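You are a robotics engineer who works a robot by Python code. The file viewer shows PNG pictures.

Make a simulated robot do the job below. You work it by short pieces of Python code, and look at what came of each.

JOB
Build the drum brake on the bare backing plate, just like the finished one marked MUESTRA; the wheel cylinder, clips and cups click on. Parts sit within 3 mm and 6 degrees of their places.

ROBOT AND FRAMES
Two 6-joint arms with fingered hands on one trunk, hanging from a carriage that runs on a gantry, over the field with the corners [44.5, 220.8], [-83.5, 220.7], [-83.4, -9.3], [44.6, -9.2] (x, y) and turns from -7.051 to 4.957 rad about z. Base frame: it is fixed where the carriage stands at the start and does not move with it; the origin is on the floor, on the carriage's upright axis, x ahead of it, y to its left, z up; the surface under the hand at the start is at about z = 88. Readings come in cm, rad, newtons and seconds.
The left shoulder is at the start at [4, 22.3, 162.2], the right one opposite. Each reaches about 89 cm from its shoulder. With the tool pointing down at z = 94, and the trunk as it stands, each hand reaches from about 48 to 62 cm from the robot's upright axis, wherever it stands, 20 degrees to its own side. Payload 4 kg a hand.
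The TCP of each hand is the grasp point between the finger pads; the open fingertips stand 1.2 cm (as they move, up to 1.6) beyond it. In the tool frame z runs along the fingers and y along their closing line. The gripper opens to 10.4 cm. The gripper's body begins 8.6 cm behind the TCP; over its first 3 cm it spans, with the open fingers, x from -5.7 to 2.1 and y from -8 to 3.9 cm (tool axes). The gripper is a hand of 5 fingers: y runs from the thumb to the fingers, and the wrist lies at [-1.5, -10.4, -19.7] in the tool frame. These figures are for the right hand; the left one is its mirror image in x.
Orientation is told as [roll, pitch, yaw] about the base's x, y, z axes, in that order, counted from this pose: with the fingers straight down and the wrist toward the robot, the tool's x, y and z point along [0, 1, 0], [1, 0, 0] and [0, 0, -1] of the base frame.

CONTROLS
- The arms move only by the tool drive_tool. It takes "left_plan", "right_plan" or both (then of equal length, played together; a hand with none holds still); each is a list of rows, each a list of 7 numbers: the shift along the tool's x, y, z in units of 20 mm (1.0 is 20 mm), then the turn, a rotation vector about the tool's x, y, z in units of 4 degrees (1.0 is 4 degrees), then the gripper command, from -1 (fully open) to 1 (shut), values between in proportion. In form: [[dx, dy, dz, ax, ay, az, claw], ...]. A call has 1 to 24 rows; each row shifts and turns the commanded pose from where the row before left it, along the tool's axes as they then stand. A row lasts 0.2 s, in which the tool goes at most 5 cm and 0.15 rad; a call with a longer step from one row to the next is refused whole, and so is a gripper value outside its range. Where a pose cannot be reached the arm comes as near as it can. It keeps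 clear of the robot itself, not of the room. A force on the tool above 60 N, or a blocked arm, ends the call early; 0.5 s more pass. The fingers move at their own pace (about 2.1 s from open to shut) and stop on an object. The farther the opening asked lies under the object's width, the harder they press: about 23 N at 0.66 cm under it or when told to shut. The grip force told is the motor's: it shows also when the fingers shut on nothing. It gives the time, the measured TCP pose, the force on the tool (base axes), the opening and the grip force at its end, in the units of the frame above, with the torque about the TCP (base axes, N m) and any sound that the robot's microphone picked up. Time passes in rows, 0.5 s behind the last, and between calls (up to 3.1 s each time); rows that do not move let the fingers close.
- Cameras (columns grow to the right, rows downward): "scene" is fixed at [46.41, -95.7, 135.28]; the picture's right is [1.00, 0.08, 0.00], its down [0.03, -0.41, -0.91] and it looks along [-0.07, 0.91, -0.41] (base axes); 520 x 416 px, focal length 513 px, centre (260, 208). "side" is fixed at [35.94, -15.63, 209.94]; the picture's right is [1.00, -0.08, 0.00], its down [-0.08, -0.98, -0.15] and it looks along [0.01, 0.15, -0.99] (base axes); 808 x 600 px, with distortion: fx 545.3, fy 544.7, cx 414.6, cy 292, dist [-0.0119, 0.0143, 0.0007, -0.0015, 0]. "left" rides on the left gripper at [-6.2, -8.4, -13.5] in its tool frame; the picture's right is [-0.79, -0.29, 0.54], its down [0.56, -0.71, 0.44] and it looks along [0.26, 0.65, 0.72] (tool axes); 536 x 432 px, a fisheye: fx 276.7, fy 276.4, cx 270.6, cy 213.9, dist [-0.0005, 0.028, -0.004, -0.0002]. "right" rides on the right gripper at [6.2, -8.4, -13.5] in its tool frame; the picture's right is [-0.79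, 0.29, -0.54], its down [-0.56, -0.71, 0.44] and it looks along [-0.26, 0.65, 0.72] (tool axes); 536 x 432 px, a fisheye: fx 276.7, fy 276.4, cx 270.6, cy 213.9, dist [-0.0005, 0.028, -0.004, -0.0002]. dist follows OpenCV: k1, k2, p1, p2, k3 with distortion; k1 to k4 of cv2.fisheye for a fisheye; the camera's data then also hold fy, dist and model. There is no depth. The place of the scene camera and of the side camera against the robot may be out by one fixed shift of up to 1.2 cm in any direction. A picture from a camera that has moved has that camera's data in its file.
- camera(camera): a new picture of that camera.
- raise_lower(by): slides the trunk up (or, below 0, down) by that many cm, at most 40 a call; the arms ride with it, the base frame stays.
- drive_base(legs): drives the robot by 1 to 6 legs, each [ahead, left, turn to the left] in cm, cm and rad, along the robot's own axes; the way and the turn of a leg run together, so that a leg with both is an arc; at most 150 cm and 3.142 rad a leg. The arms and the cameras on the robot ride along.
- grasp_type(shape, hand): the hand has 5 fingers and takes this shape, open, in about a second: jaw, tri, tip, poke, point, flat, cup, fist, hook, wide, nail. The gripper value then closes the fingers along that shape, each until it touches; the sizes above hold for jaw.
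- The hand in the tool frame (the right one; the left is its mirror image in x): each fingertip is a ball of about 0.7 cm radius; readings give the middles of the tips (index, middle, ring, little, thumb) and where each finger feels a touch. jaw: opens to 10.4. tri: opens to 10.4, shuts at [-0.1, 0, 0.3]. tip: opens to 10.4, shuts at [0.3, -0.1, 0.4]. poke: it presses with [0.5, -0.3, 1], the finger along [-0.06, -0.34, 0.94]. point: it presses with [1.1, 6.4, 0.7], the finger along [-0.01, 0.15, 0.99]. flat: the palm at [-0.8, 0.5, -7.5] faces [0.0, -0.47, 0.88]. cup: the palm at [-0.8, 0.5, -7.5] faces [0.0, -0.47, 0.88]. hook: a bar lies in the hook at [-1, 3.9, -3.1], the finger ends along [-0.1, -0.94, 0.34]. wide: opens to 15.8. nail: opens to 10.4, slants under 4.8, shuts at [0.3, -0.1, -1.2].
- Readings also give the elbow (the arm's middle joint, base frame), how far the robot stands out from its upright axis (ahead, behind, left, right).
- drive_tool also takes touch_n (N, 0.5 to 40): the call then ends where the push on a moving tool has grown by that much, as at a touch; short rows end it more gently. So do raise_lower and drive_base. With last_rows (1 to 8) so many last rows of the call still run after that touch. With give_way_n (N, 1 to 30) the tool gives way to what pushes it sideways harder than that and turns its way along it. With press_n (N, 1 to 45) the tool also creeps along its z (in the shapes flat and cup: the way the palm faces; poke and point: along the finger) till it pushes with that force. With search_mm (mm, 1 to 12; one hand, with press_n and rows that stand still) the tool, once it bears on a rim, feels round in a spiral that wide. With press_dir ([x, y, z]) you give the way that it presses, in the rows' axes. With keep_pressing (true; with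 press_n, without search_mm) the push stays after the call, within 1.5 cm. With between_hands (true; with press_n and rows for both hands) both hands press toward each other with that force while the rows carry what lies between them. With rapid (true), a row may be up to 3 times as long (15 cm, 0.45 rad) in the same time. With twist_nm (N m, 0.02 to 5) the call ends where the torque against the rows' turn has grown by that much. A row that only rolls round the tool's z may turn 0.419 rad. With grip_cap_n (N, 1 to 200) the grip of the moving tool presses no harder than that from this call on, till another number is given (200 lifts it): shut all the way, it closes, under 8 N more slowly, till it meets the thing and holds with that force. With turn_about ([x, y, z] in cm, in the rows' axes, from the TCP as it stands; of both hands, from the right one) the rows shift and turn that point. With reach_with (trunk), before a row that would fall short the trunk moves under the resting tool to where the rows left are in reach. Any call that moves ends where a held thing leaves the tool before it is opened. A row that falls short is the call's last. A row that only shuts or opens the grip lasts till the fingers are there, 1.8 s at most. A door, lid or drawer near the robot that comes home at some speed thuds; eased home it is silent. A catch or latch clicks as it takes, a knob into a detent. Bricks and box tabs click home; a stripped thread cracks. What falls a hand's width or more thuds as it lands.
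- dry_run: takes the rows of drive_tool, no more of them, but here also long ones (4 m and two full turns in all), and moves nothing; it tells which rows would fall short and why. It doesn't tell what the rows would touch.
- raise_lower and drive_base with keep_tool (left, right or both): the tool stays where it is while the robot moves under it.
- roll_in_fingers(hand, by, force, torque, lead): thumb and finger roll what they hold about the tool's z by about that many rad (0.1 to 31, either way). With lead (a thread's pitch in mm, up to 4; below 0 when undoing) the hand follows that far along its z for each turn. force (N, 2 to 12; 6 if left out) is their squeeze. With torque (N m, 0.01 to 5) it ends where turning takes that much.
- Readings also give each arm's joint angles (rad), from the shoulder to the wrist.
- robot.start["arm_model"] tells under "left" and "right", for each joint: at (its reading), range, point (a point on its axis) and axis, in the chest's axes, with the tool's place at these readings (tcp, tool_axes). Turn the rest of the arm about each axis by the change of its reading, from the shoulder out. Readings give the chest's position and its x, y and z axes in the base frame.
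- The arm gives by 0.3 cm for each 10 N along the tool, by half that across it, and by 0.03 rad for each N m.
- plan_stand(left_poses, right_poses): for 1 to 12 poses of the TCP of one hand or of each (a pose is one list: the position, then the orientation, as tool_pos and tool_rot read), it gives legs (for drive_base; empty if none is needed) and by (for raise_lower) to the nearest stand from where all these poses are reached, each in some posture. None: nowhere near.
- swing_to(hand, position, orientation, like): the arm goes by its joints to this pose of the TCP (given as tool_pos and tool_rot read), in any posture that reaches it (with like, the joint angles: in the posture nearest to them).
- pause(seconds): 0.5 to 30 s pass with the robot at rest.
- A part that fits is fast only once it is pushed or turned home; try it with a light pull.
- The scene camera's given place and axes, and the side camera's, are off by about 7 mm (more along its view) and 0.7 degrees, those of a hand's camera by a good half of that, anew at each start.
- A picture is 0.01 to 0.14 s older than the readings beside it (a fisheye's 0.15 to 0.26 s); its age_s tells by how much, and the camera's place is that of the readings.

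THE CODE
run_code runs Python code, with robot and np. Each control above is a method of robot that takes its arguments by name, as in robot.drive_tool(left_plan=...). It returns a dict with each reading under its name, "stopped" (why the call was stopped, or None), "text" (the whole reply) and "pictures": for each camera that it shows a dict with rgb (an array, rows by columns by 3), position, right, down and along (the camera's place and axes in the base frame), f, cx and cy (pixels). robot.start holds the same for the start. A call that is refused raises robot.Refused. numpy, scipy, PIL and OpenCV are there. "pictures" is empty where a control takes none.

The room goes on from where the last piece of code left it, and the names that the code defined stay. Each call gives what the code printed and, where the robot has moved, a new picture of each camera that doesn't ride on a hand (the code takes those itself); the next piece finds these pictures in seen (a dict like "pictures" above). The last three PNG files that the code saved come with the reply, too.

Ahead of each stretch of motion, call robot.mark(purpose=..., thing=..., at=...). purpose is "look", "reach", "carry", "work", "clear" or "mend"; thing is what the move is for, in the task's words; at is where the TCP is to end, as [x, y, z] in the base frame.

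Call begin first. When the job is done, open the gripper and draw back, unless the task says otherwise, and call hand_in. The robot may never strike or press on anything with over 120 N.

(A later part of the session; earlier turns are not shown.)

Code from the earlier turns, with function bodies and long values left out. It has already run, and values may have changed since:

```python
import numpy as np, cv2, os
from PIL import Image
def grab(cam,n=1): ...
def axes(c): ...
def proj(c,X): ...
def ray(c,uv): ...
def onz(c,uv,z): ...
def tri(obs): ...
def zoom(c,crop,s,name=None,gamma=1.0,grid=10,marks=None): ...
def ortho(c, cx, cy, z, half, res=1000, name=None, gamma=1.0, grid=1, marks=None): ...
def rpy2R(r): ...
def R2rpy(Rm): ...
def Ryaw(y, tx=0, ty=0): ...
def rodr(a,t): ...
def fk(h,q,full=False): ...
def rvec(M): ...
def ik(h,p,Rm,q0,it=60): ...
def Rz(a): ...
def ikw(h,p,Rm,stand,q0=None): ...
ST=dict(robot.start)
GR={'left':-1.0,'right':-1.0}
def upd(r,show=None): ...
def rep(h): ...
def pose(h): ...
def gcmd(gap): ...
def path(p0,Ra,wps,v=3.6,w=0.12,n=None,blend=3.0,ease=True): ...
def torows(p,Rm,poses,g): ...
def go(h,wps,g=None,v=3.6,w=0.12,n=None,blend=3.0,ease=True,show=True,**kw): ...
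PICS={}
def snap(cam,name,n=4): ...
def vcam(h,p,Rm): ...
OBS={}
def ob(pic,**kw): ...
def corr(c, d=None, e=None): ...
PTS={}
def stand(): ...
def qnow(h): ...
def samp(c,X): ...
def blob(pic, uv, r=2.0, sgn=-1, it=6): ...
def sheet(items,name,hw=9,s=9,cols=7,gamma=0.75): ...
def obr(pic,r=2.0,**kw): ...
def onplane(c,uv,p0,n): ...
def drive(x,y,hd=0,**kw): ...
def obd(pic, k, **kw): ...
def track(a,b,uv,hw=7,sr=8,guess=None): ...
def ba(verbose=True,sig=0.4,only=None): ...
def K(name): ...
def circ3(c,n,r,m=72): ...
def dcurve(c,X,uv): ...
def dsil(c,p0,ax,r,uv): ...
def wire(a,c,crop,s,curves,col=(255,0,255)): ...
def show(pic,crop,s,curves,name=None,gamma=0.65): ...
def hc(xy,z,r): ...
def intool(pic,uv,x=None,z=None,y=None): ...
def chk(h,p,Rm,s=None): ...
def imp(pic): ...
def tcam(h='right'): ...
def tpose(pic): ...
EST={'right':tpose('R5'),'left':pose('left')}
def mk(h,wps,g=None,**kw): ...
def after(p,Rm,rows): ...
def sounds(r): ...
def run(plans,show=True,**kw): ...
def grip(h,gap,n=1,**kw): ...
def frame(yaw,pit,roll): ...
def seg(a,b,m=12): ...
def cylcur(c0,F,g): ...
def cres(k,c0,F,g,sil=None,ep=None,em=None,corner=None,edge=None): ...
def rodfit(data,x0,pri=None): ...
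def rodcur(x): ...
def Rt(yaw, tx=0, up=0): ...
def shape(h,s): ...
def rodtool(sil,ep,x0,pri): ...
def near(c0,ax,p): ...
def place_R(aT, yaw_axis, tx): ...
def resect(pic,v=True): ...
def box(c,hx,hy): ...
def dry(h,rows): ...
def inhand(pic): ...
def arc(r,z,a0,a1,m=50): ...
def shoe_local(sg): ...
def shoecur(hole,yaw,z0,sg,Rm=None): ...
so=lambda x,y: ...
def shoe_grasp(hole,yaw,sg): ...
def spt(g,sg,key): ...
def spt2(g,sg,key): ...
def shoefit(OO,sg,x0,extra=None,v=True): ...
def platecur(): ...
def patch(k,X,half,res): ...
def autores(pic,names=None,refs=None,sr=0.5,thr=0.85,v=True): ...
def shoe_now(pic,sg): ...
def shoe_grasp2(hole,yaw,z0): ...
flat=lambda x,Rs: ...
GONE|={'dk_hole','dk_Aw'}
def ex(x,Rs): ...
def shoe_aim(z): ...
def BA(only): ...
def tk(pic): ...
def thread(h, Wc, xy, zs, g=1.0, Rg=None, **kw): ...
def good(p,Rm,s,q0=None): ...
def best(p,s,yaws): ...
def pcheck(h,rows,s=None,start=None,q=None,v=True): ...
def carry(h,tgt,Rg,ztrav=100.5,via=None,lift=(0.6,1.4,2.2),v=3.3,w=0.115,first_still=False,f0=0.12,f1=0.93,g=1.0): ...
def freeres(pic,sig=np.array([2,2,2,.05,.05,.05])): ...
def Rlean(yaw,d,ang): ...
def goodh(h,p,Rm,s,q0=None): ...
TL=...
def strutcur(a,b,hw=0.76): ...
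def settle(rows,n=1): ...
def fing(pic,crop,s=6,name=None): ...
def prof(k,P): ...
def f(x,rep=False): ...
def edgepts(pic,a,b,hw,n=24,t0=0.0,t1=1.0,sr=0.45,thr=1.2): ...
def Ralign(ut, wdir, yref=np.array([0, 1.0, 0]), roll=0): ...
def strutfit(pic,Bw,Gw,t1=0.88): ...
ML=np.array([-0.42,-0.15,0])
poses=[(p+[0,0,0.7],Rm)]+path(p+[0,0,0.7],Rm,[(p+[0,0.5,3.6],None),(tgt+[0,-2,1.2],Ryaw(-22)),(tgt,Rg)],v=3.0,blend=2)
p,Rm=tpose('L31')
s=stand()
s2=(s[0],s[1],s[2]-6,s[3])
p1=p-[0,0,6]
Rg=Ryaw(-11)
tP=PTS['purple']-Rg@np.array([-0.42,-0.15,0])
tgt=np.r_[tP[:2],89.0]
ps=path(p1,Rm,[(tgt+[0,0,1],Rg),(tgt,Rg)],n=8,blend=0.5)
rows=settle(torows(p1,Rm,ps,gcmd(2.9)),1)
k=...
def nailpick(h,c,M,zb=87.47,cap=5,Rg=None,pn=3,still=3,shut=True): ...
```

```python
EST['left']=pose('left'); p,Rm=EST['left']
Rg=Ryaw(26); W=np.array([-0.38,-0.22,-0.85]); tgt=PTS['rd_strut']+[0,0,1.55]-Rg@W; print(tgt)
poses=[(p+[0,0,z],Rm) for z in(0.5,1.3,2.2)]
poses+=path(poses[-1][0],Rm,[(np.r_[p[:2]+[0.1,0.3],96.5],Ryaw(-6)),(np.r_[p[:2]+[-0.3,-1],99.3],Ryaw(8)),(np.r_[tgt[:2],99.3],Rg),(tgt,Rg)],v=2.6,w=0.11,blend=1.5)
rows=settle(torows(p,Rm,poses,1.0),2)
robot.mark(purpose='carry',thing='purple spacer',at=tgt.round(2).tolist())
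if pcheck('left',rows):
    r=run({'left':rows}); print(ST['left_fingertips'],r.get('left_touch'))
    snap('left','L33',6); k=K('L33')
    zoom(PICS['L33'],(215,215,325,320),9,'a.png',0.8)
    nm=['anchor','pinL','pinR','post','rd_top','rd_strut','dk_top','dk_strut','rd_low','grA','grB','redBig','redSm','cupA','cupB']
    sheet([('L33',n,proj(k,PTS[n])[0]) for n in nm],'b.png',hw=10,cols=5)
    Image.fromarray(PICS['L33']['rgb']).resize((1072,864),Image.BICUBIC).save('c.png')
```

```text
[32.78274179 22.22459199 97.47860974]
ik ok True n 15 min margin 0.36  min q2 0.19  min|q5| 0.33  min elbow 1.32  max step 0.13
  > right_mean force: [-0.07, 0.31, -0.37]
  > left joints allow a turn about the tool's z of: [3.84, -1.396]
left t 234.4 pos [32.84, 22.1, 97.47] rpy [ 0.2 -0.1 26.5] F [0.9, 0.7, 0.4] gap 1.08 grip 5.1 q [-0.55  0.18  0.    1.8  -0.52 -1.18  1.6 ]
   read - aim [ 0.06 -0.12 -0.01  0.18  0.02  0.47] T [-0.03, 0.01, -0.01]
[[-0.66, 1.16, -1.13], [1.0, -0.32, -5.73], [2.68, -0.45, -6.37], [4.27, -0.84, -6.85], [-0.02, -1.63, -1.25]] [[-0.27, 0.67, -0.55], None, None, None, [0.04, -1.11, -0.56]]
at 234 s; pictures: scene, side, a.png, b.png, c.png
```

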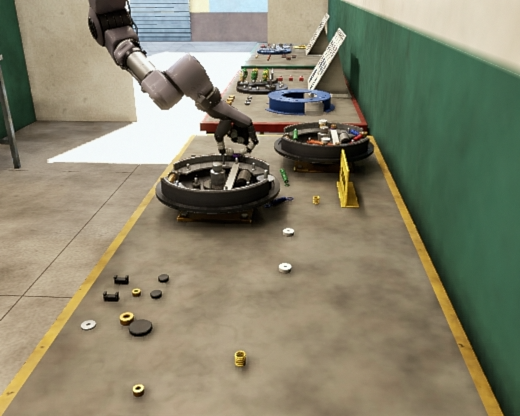

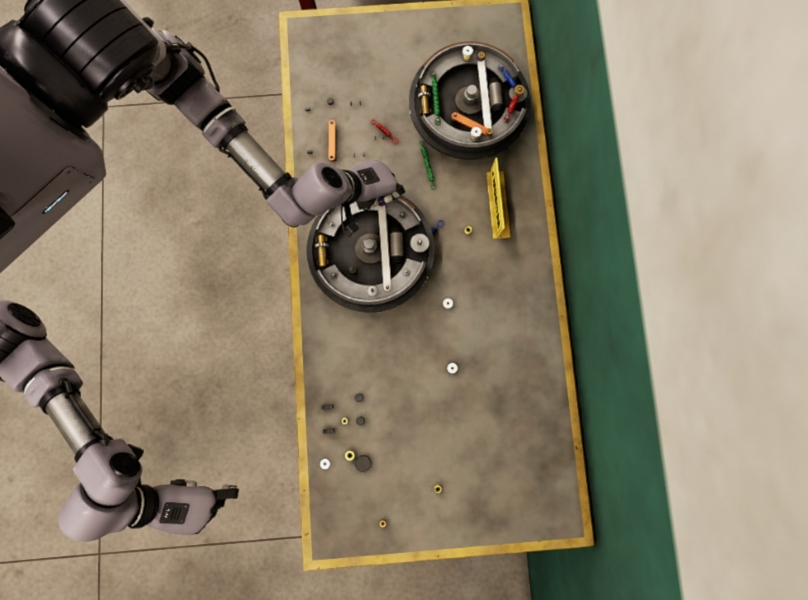

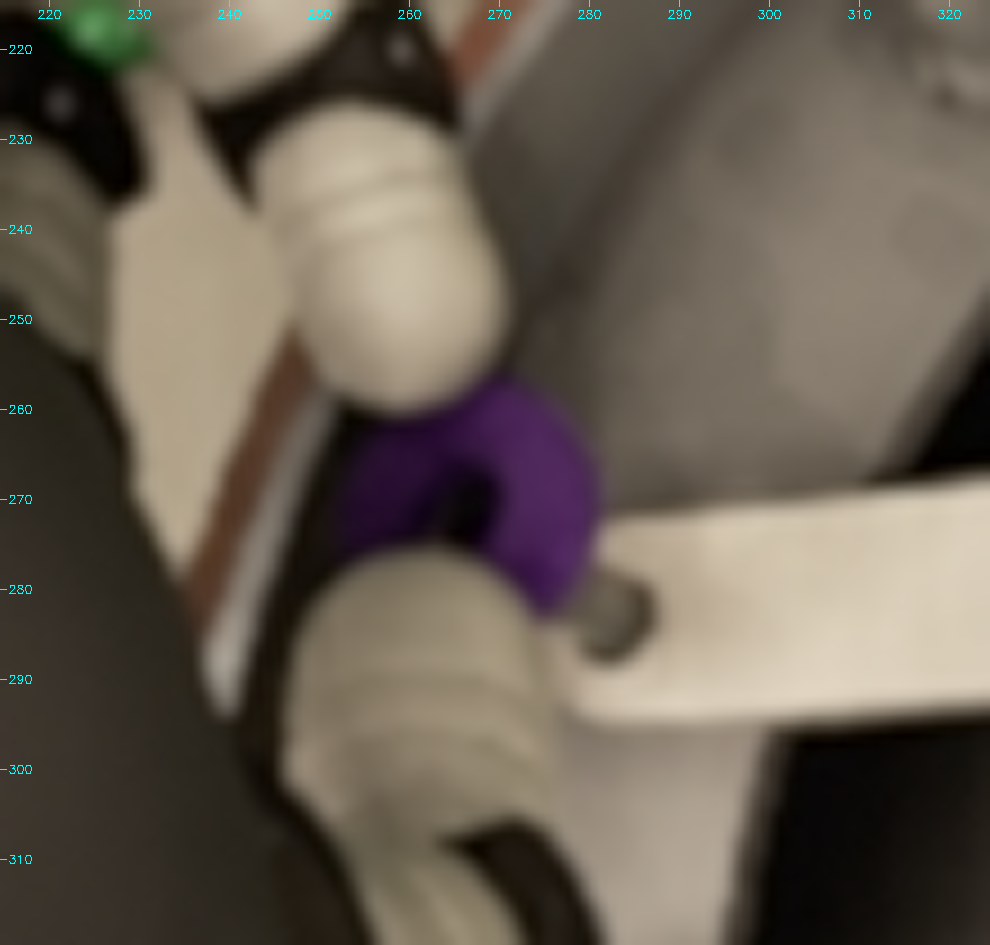

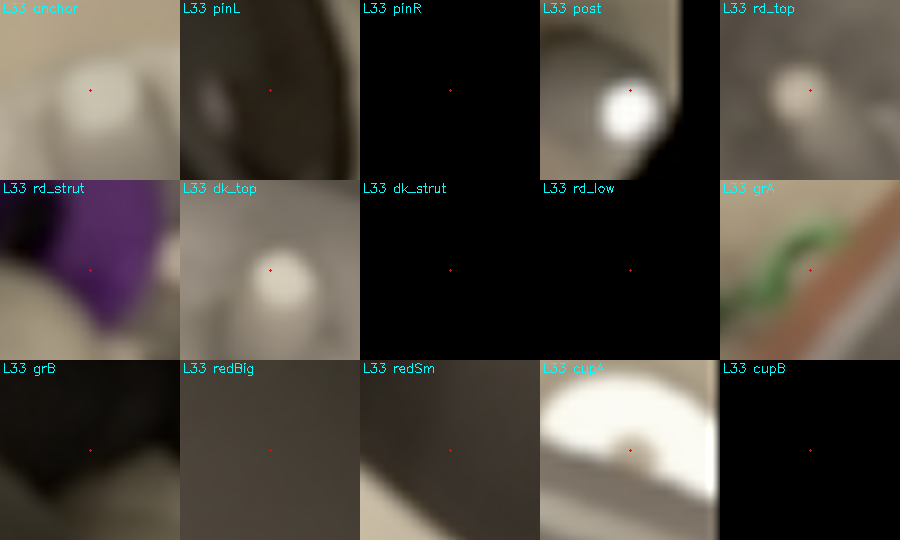

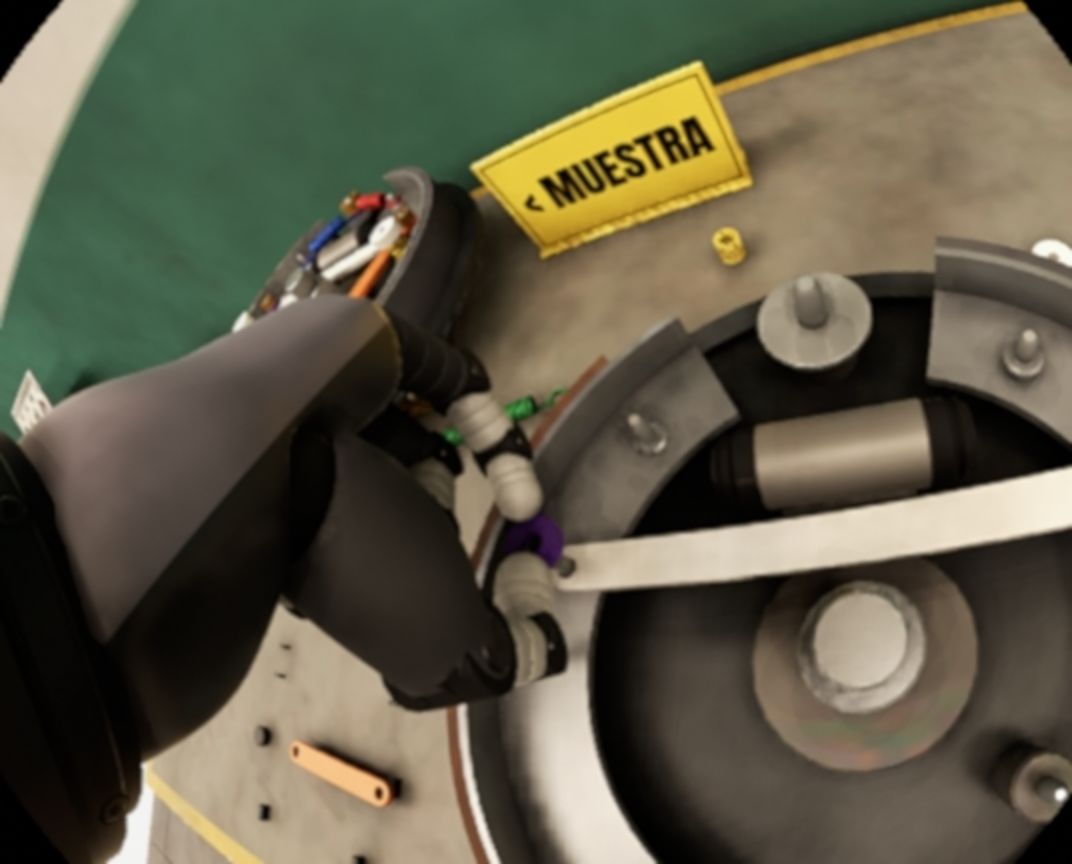

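```python
k=K('L33')
sheet([('L33','sp',proj(k,PTS['spindle'])[0])],'c.png',hw=30,cols=1)
obd('L33',k,anchor=(10,2),post=(-2,19),dk_top=(12,9),cupA=(2,5),grA=(0,1))
uvT=proj(k,PTS['rd_top'])[0]+np.array([-10,4])/9
ob('L33',spindle=(430.3,321.0))
resect('L33'); k=K('L33'); p,Rm=tpose('L33'); print(p)
OBS['rd_top'].pop('L31'); uvS31=OBS['rd_strut'].pop('L31'); resect('L31')
print('rd_top',onz(k,uvT,96.65),onz(K('L31'),proj(corr(PICS['L31']),PTS['rd_top'])[0]+np.array([-13,12])/9,96.65),PTS['rd_top'])
print('rd_strut',onz(k,(282.3,282.6),95.58),onz(K('L31'),uvS31,96.78),PTS['rd_strut'])
def ringcur(c,n,ro,ri,h):
    n=np.array(n,float); n/=np.linalg.norm(n); return [circ3(c,n,ro),circ3(c,n,ri),circ3(c+h*n,n,ro),circ3(c+h*n,n,ri)]
t=tk('L33'); ims=[]
for ang in(-15,0,15):
    n=rodr([0,1,0],np.radians(ang))@[0,0,1.]; c=onz(t,(265.5,269.3),-0.8); ims.append(show(t,(245,245,295,295),10,ringcur(c,n,0.9,0.33,0.42),None,0.45)); print(c)
Image.fromarray(np.hstack(ims+[zoom(t,(245,245,295,295),10,None,0.4)])).save('a.png')
```

```text
L33 [ 0.01 -0.09  0.08] [-0.12  0.01 -0.04] {'spindle': 1.3, 'anchor': 0.7, 'post': 0.4, 'cupA': 0.5, 'grA': 0.1, 'dk_top': 0.4}
[32.87107399 22.08985232 97.31711009]
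L31 [-0.02 -0.05  0.02] [-0.05  0.01 -0.05] {'anchor': 0.3, 'pinL': 0.3, 'pinR': 0.6, 'post': 0.2, 'purple': 0.4, 'redBig': 0.2, 'grA': 0.2, 'cupB': 0.3, 'dk_strut': 0.3, 'dk_top': 0.2}
rd_top [37.06366879 18.94687535 96.65      ] [37.09999676 18.98851225 96.65      ] [37.01091133 18.86416606 96.65039295]
rd_strut [32.71970283 21.80153352 95.58      ] [32.77689785 21.90382966 96.78      ] [32.75158814 21.7866086  96.77860974]
[-0.5518291 -0.2759737 -0.8      ]
[-0.5518291 -0.2759737 -0.8      ]
[-0.5518291 -0.2759737 -0.8      ]
at 234 s; pictures: c.png, a.png
```

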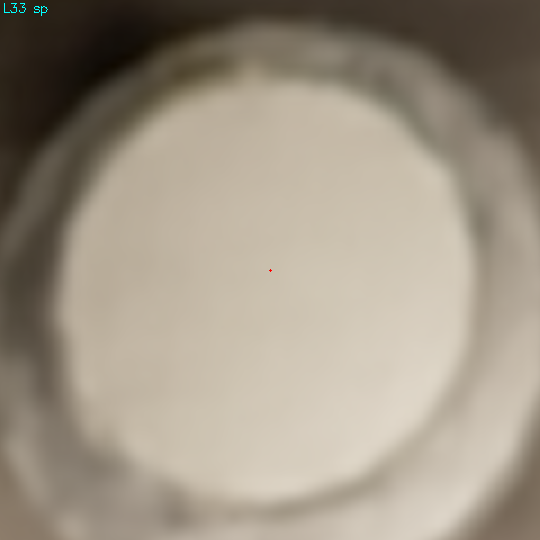

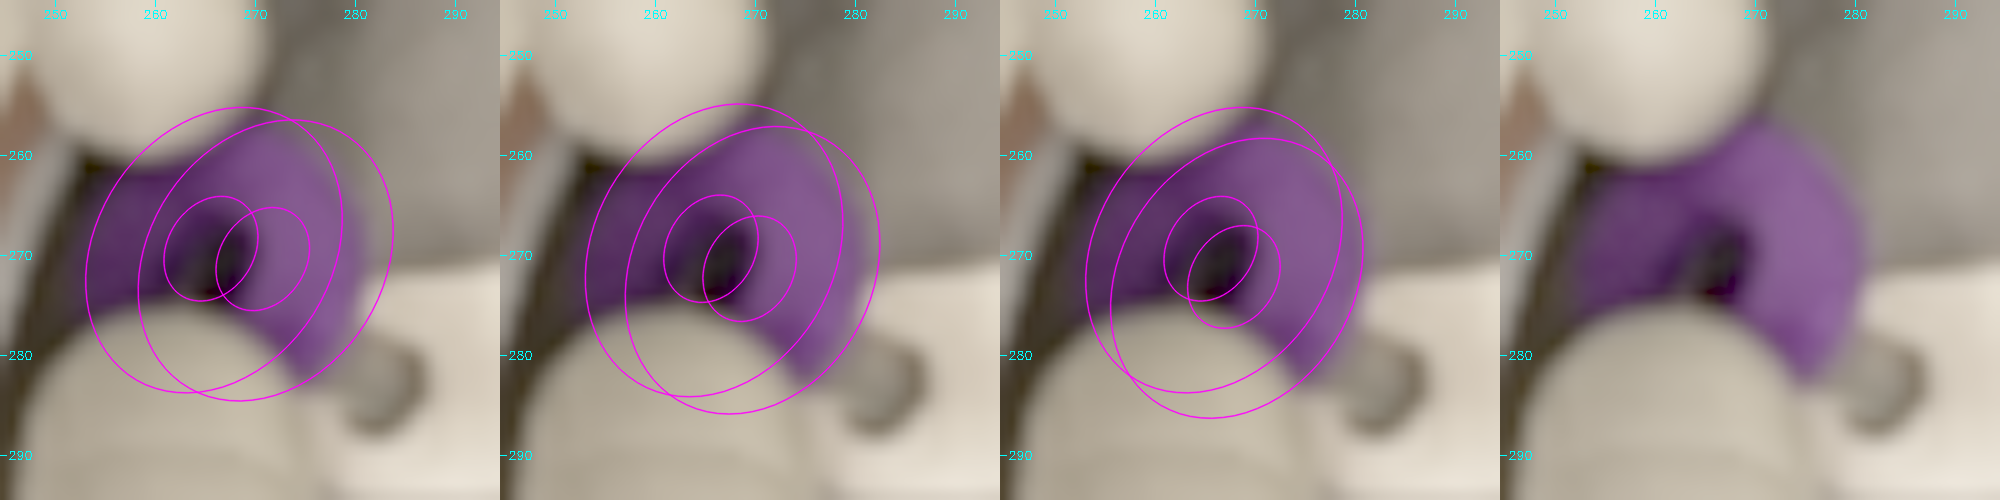

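```python
ob('L33',spindle=proj(corr(PICS['L33']),PTS['spindle'])[0]+np.array([-4,20])/9); resect('L33'); k=K('L33')
for n in('rd_top','rd_strut','rd_low'): OBS[n+'_old']=OBS.pop(n); PTS[n+'_old']=PTS[n].copy(); GONE.add(n+'_old')
ob('L33',rd_top=uvT); ob('L31',rd_strut=uvS31,rd_top=proj(corr(PICS['L31']),PTS['rd_top'])[0]+np.array([-13,12])/9)
PTS['rd_top']=np.array([37.08,18.97,96.65]); PTS['rd_strut']=np.array([32.77,21.88,96.76])
print(onz(k,(282.3,282.6),95.58),onz(k,uvT,96.65))
EST['left']=tpose('L33'); p,Rm=EST['left']; W=np.array([-0.46,-0.27,-0.8]); print('spacer top',p+Rm@W)
zs=[97.8,97.5,97.3,97.15,97.0,96.85,96.7,96.55,96.45]
r=thread('left',W,[32.76,21.86],zs,touch_n=2); print(r.get('left_touch'))
upd(robot.pause(seconds=0.5))
snap('left','L34',6); print(autores('L34',refs=['L33'])[0])
zoom(PICS['L34'],(230,230,310,310),10,'a.png',0.55)
```

```text
L33 [ 0.02 -0.07  0.06] [-0.09 -0.03 -0.09] {'spindle': 0.6, 'anchor': 0.8, 'post': 0.2, 'cupA': 0.5, 'grA': 0.0, 'dk_top': 0.5}
[32.69869977 21.78803101 95.58      ] [37.0440073  18.93854253 96.65      ]
spacer top [32.81232331 21.54475771 98.11005455]
STOPPED: stopped in row 8 (left hand): the force on the tool changed by as much as was asked; the commanded pose now lies on the row's line, as far along as the tool got
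  > left joints allow a turn about the tool's z of: [4.014, -1.571]
  > stopped in row 8 (left hand): the force on the tool changed by as much as was asked; the commanded pose now lies on the row's line, as far along as the tool got
left t 236.5 pos [32.85, 22.54, 96.36] rpy [ 0.2 -0.1 26.5] F [0.8, 0.2, 0.7] gap 1.08 grip 5.6 q [-0.55  0.19  0.    1.75 -0.53 -1.14  1.62]
   read - aim [ 0.05  0.15  0.71 -0.01  0.02  0.08] T [0.0, -0.02, 0.04]
[[-0.45, 0.6, -0.65], None, None, None, [-0.15, -1.12, -0.57]]
L34 [ 0.13  0.02 -0.02] [-0.16 -0.05 -0.1 ] {'spindle': 0.8, 'anchor': 1.0, 'rd_top': 0.1}
[32.80281886 22.50914102 96.22707301]
at 237 s; pictures: scene, side, a.png
```

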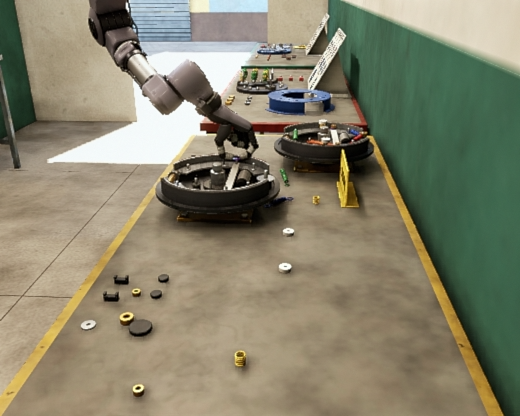

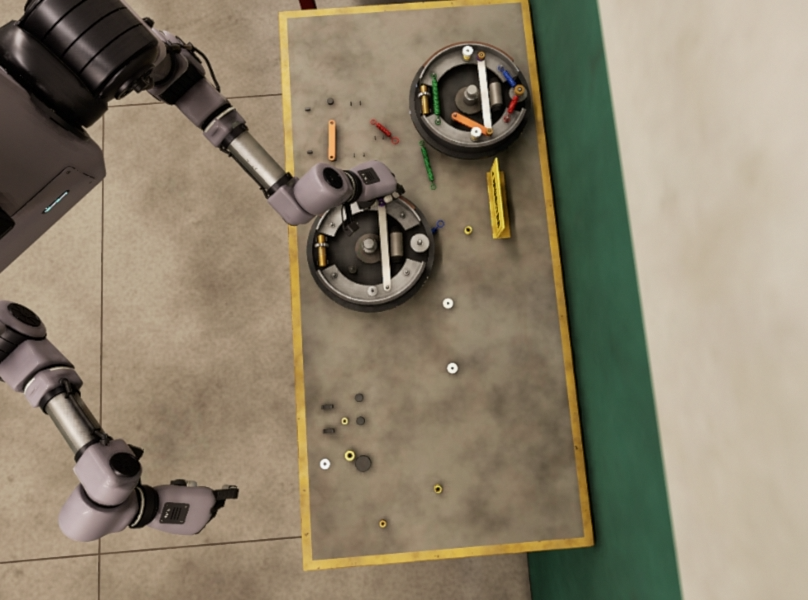

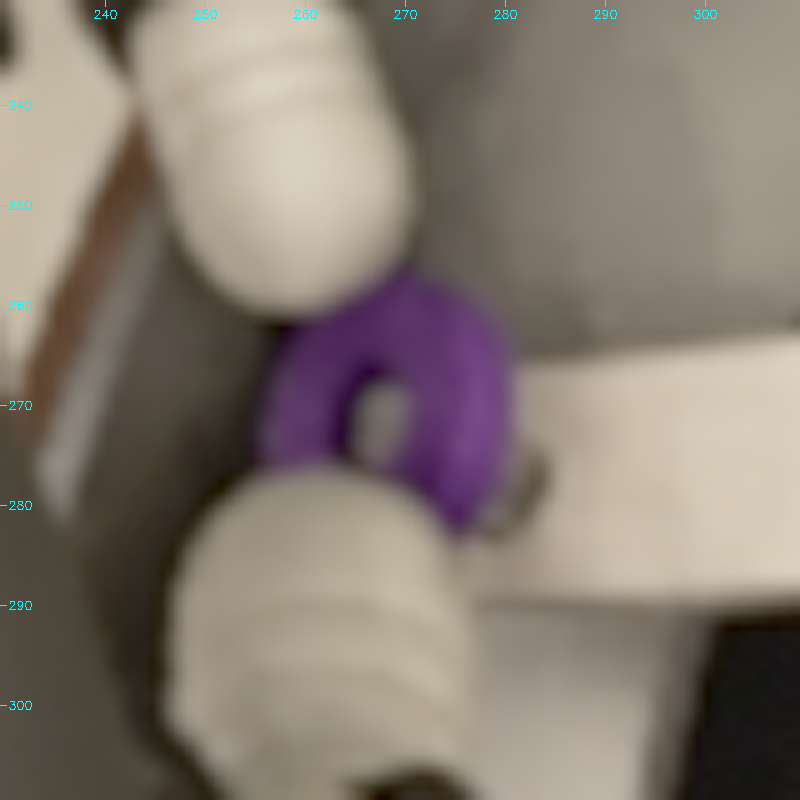

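```python
k=K('L34'); p,Rm=tpose('L34'); pin=np.array([32.76,21.86,96.76]); pt=Rm.T@(pin-p); print('pin top in tool',pt)
t=tk('L34'); ims=[]; crop=(245,245,295,295)
ims.append(show(k,crop,10,[hc(pin,96.76,.17),hc(pin,96.45,.28),hc(pin,95.58,.28),hc(pin,95.58,.35)],None,0.5))
for ang,uv in((-25,(265.2,269.8)),(-12,(265.8,269.8)),(0,(266.3,269.8))):
    n=rodr([0.28,0.96,0],np.radians(ang))@[0,0,1.]; c=onz(t,uv,-0.85); ims.append(show(t,crop,10,ringcur(c,n,0.88,0.34,0.42),None,0.5)); print(c,c+0.42*n)
Image.fromarray(np.vstack([np.hstack(ims[:2]),np.hstack(ims[2:])])).save('a.png')
snap('scene','C50',10); snap('side','S52',8)
Image.fromarray(np.hstack([show('C50',(222,145,250,170),20,[hc(pin,96.76,.17),hc(pin,95.58,.28)],None,0.6),show('S52',(368,190,396,215),20,[hc(pin,96.76,.17)],None,0.6)])).save('b.png')
```

```text
pin top in tool [-0.56047096 -0.32712057 -0.53487673]
[-0.54647574 -0.32592856 -0.85      ] [-0.71687542 -0.27622866 -0.46935073]
[-0.58294864 -0.34782828 -0.85      ] [-0.66677863 -0.32337787 -0.43917801]
[-0.61325659 -0.36603573 -0.85      ] [-0.61325659 -0.36603573 -0.43      ]
at 237 s; pictures: a.png, b.png
```

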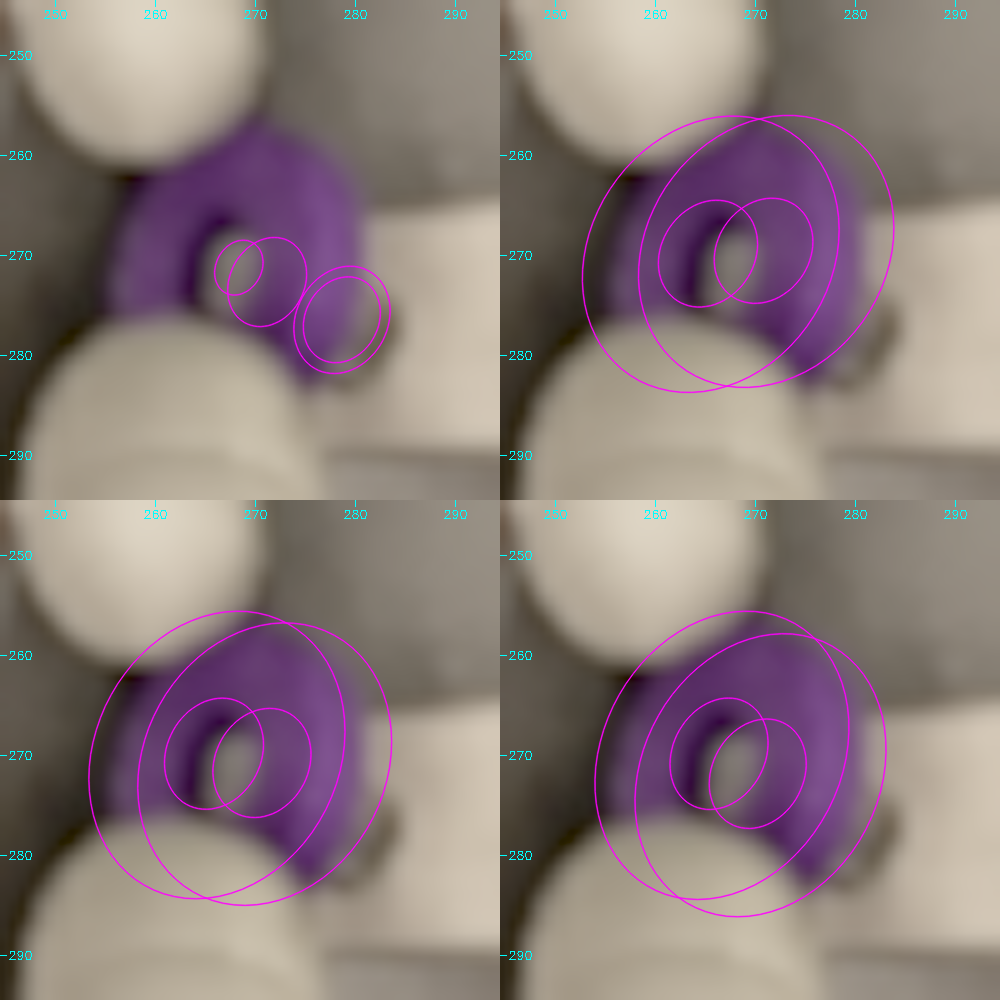

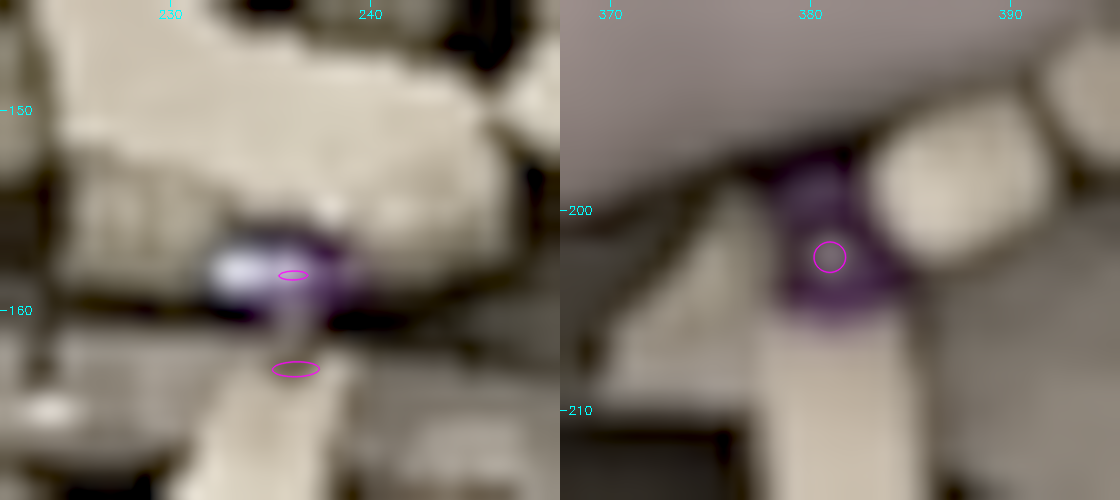

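```python
EST['left']=tpose('L34'); p,Rm=EST['left']
r=run({'left':settle(torows(p,Rm,[(p+[0,-0.03,z],Rm) for z in(-0.12,-0.24,-0.36,-0.48,-0.6,-0.7)],1.0),1)},touch_n=3.5); print(r.get('left_touch'))
snap('left','L35',6); print(autores('L35',refs=['L33'])[0]); snap('scene','C51',10)
Image.fromarray(np.hstack([zoom(PICS['L35'],(240,240,300,300),10,None,0.55),zoom(PICS['C51'],(220,143,250,173),20,None,0.6)])).save('a.png')
```

```text
STOPPED: stopped in row 3 (left hand): the force on the tool changed by as much as was asked; the commanded pose now lies on the row's line, as far along as the tool got
  > left joints allow a turn about the tool's z of: [4.014, -1.571]
  > stopped in row 3 (left hand): the force on the tool changed by as much as was asked; the commanded pose now lies on the row's line, as far along as the tool got
left t 238.2 pos [32.83, 22.53, 96.35] rpy [ 0.2 -0.1 26.5] F [-0.6, 0.6, 1.3] gap 1.08 grip 4.8 q [-0.55  0.18  0.    1.75 -0.53 -1.14  1.62]
   read - aim [ 0.03  0.05  0.82  0.   -0.02  0.02] T [0.0, -0.05, -0.01]
[[-0.41, 0.61, -0.57], None, None, None, [-0.23, -1.17, -0.63]]
L35 [ 0.12  0.02 -0.02] [-0.17 -0.04 -0.12] {'spindle': 0.7, 'anchor': 0.6, 'rd_top': 0.2}
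[32.76504924 22.49744737 96.21442034]
at 238 s; pictures: scene, side, a.png
```

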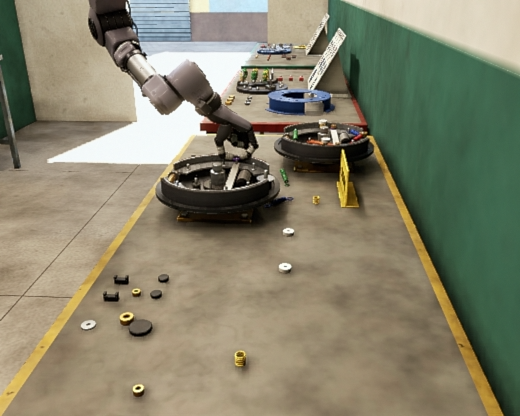

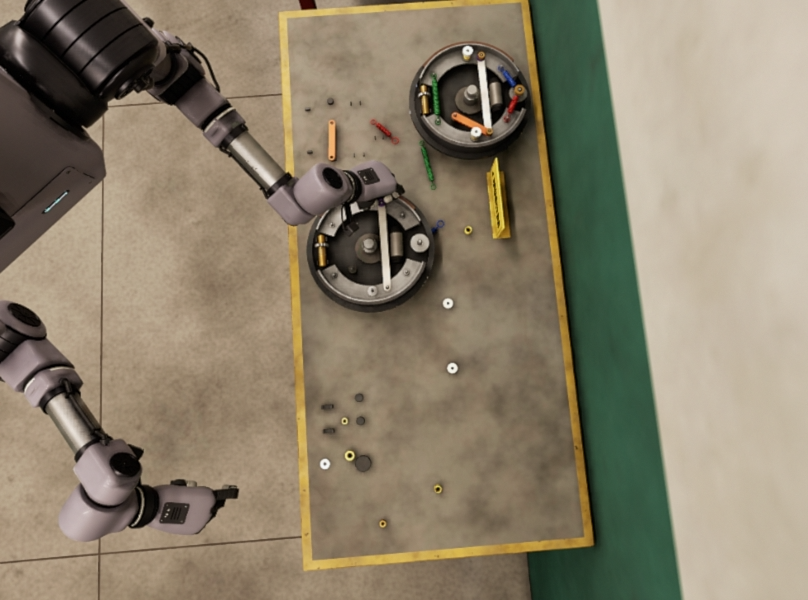

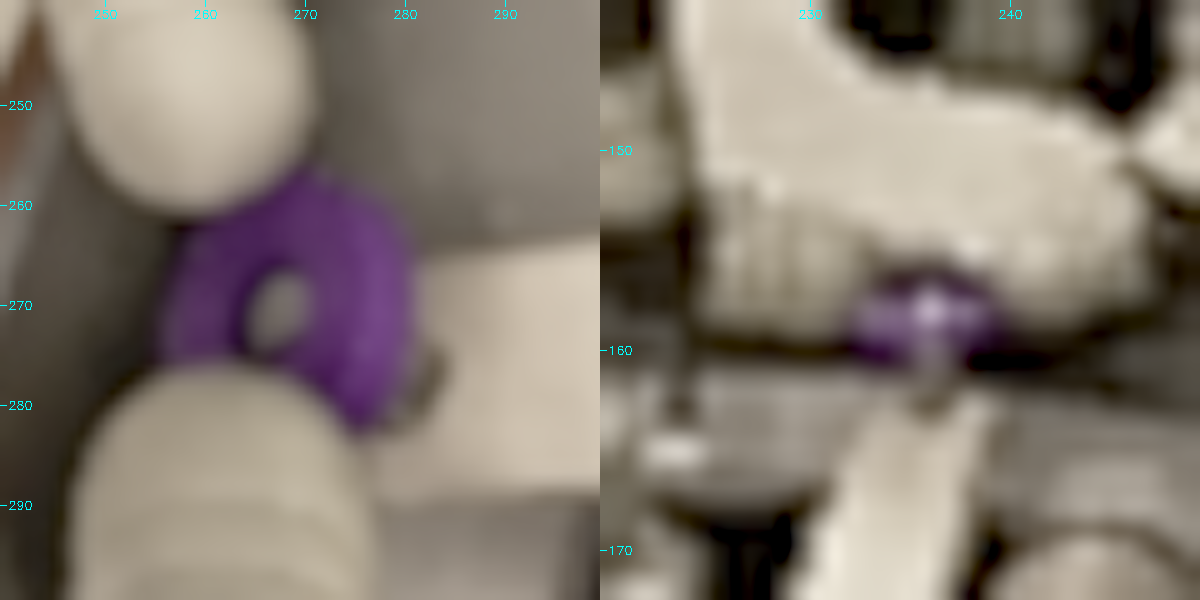

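```python
robot.mark(purpose='clear',thing='purple spacer',at=[32.8,22.5,100])
r=grip('left',2.2,n=2); print(r.get('left_touch'))
snap('left','L36',6); print(autores('L36',refs=['L33'])[0]); snap('scene','C52',10)
Image.fromarray(np.hstack([zoom(PICS['L36'],(240,240,300,300),10,None,0.55),zoom(PICS['C52'],(220,143,250,173),20,None,0.6)])).save('a.png')
```

```text
> right_mean force: [0.11, -0.2, 0.19]
  > left joints allow a turn about the tool's z of: [4.014, -1.571]
left t 239.9 pos [32.84, 22.51, 96.38] rpy [ 0.1 -0.1 26.5] F [-0.1, -0.3, 2.4] gap 2.23 grip 0.1 q [-0.55  0.18  0.    1.75 -0.53 -1.14  1.62]
   read - aim [ 0.01 -0.02  0.03 -0.1  -0.05 -0.  ] T [0.02, -0.05, -0.03]
[[-0.71, 2.5, -0.87], None, None, None, None]
L36 [ 0.13  0.03 -0.02] [-0.14 -0.01 -0.1 ] {'spindle': 0.5, 'anchor': 0.5, 'rd_top': 0.2}
[32.78390687 22.46442031 96.24731877]
at 240 s; pictures: scene, side, a.png
```

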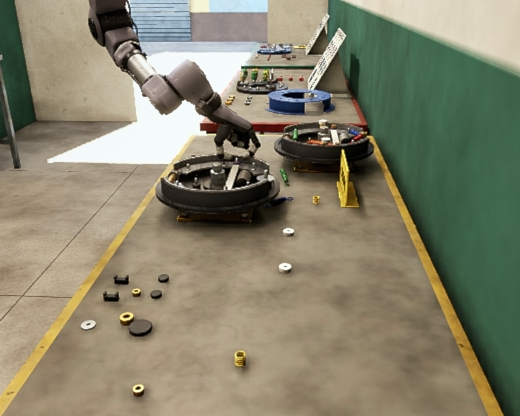

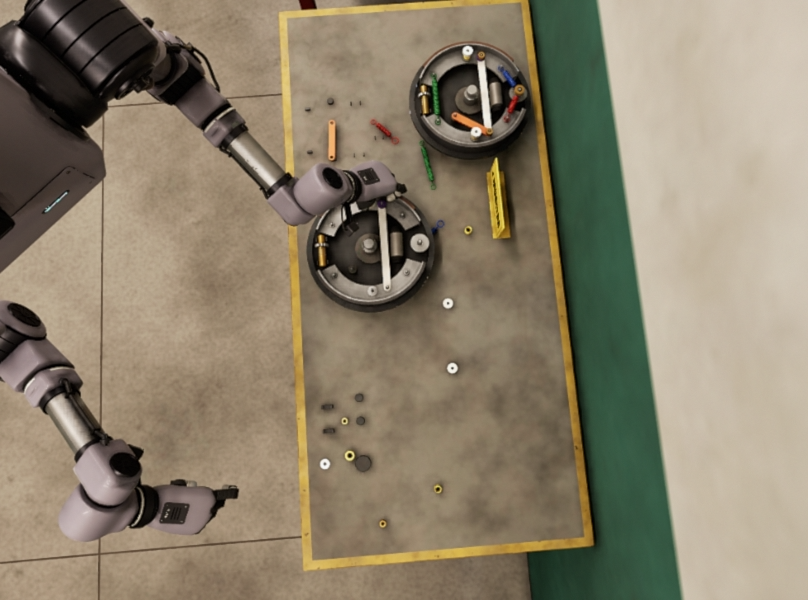

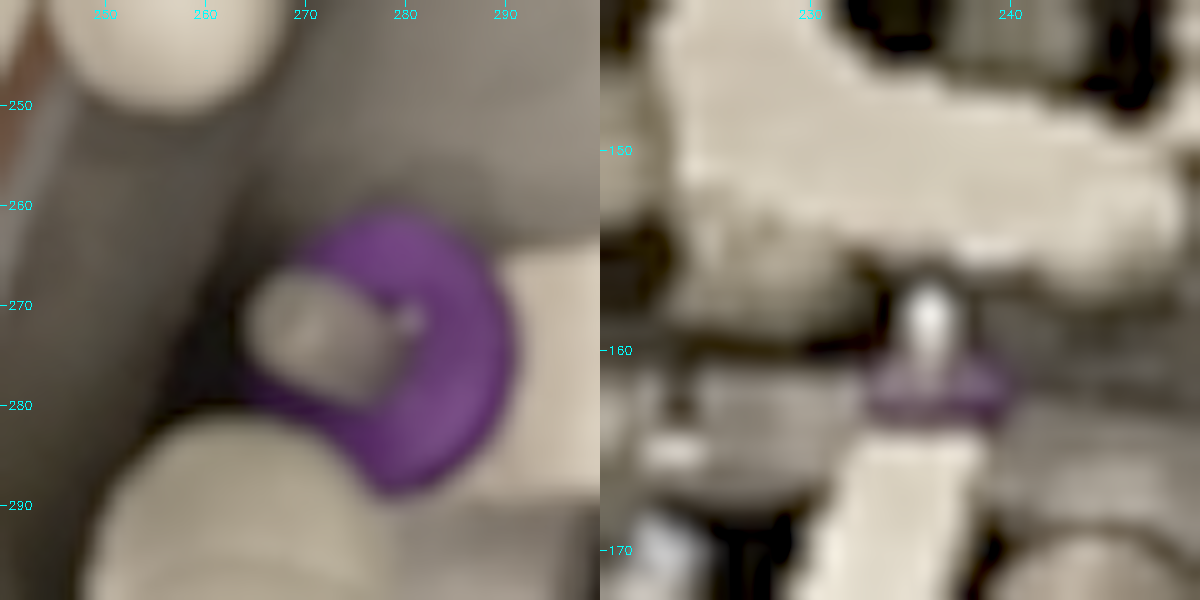

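```python
s=stand(); q0=qnow('left')
for n,P,y in(('ring',[45.8,19,87.5],-35),('drag',[49.2,18.3,87.6],-63),('mid',[45.8,17.4,87.5],-63),('place',[38.65,15.8,95.3],-138),('placeHi',[38.65,15.8,99],-138),
  ('grP',[43.9,33.1,87.5],-158),('grQ',[21.65,12.5,95.3],-168),('grQhi',[21.65,12.5,99],-168),('grP0',[43.9,33.1,87.5],21),('grQ0',[21.65,12.5,95.3],12),('levP',[21.6,40.4,88.3],-168),('levQ',[29.2,5.8,95.5],-111),('redP',[34.2,42.2,87.5],-124),('redQ',[38.7,9.6,95.5],-16),('redP2',[34.2,42.2,87.5],56),('redQ2',[38.7,9.6,95.5],164)):
    q,ok,mg=ikw('left',P,Ryaw(y),s); print(n,ok,q.round(2),round(mg,2))
print(onz(K('L36'),(269.5,272),96.76))
ims=[ortho(K(n),64,46,95.6,4.5,450,gamma=0.7) for n in('L1','L2')]+[zoom(PICS['L1'],tuple(np.r_[proj(K('L1'),[64,46,96])[0]-45,proj(K('L1'),[64,46,96])[0]+45].astype(int)),5,None,0.7)]
Image.fromarray(np.hstack(ims)).save('a.png')
```

```text
ring True [-0.22  0.43  1.19  0.43 -0.37  0.1 ] 0.84
drag True [ 0.    0.57  0.95  1.32 -0.62 -1.08] 0.92
mid True [-0.12  0.54  1.13  1.19 -0.58 -0.91] 0.94
place True [-0.05  0.61  1.34  1.28 -1.46 -1.82] 0.54
placeHi True [-0.11  0.7   1.49  1.35 -1.46 -1.71] 0.54
grP False [ 0.35  0.61  0.31  1.01 -1.58 -2.84] 0.16
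grQ True [-0.25  0.27  1.76  0.84 -1.79 -2.  ] 0.22
grQhi True [-0.29  0.31  1.9   0.91 -1.84 -1.9 ] 0.16
grP0 True [-0.39  0.45  1.13 -0.38 -0.63  1.71] 0.77
grQ0 True [-0.59 -0.24  1.73 -0.94 -0.89  1.4 ] 0.16
levP True [-0.62  0.68  1.39  1.29 -1.29 -2.51] 0.49
levQ True [-0.25  0.35  1.74  0.94 -1.18 -1.19] 0.75
redP False [-0.04  0.75  0.38  1.67 -1.33 -2.62] 0.34
redQ True [-0.3   0.17  1.62 -0.3  -0.8   0.81] 0.57
redP2 True [-0.59  0.43  1.29 -0.27 -0.97  2.2 ] 0.57
redQ2 True [ 0.34  0.27  0.99  0.52 -1.95 -2.71] 0.06
[32.69059287 21.74033829 96.76      ]
at 240 s; pictures: a.png
```

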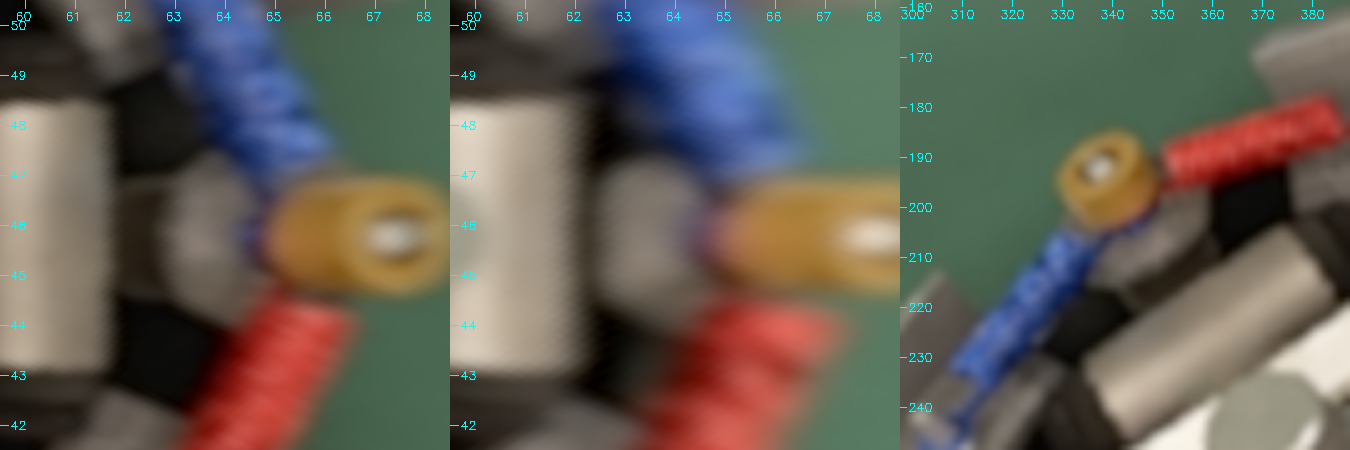

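```python
EST['left']=tpose('L36'); p,Rm=EST['left']
Rg=Ryaw(-63); ML=np.array([-0.42,-0.15,0]); tP=PTS['blueBig']-Rg@ML; tgt=np.r_[tP[:2],89.6]
poses=[(p+[0,0,0.8],Rm)]+path(p+[0,0,0.8],Rm,[(p+[0.3,0,3.4],Ryaw(20)),(np.r_[tP[:2]+[0.3,0.3],99.3],Ryaw(-50)),(np.r_[tP[:2],94],Rg),(tgt,Rg)],v=3.0,w=0.125,blend=2)
rows=settle(torows(p,Rm,poses,[gcmd(2.2)]*3+[gcmd(2.9)]*(len(poses)-3)),2)
robot.mark(purpose='reach',thing='blue spring',at=np.r_[tP[:2],87.5].round(2).tolist())
if pcheck('left',rows) and dry('left',rows):
    run({'left':rows})
    snap('left','L37',6); k=K('L37')
    zoom(PICS['L37'],(200,170,400,340),5,'a.png',0.6,grid=20)
    nm=['anchor','pinR','dk_top','rd_top','rd_strut','cupA','cupB','yelB','grA','blueBig']
    sheet([('L37',n,proj(k,PTS[n])[0]) for n in nm],'b.png',hw=12,cols=5)
```

```text
ik ok True n 19 min margin 0.54  min q2 0.19  min|q5| 0.53  min elbow 1.23  max step 0.35
  > right_mean force: [-0.08, 0.05, -0.05]
  > left joints allow a turn about the tool's z of: [0.873, -2.967]
left t 243.9 pos [46.07, 18.79, 89.57] rpy [  0.   -0.1 -62.8] F [-0.3, -0.1, 0.8] gap 2.8 grip 0.2 q [-0.2   0.6   0.    1.24  1.19 -0.57 -0.83]
   read - aim [-0.11  0.02 -0.03 -0.05 -0.03  0.2 ] T [0.0, -0.02, -0.01]
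at 244 s; pictures: scene, side, a.png, b.png
```

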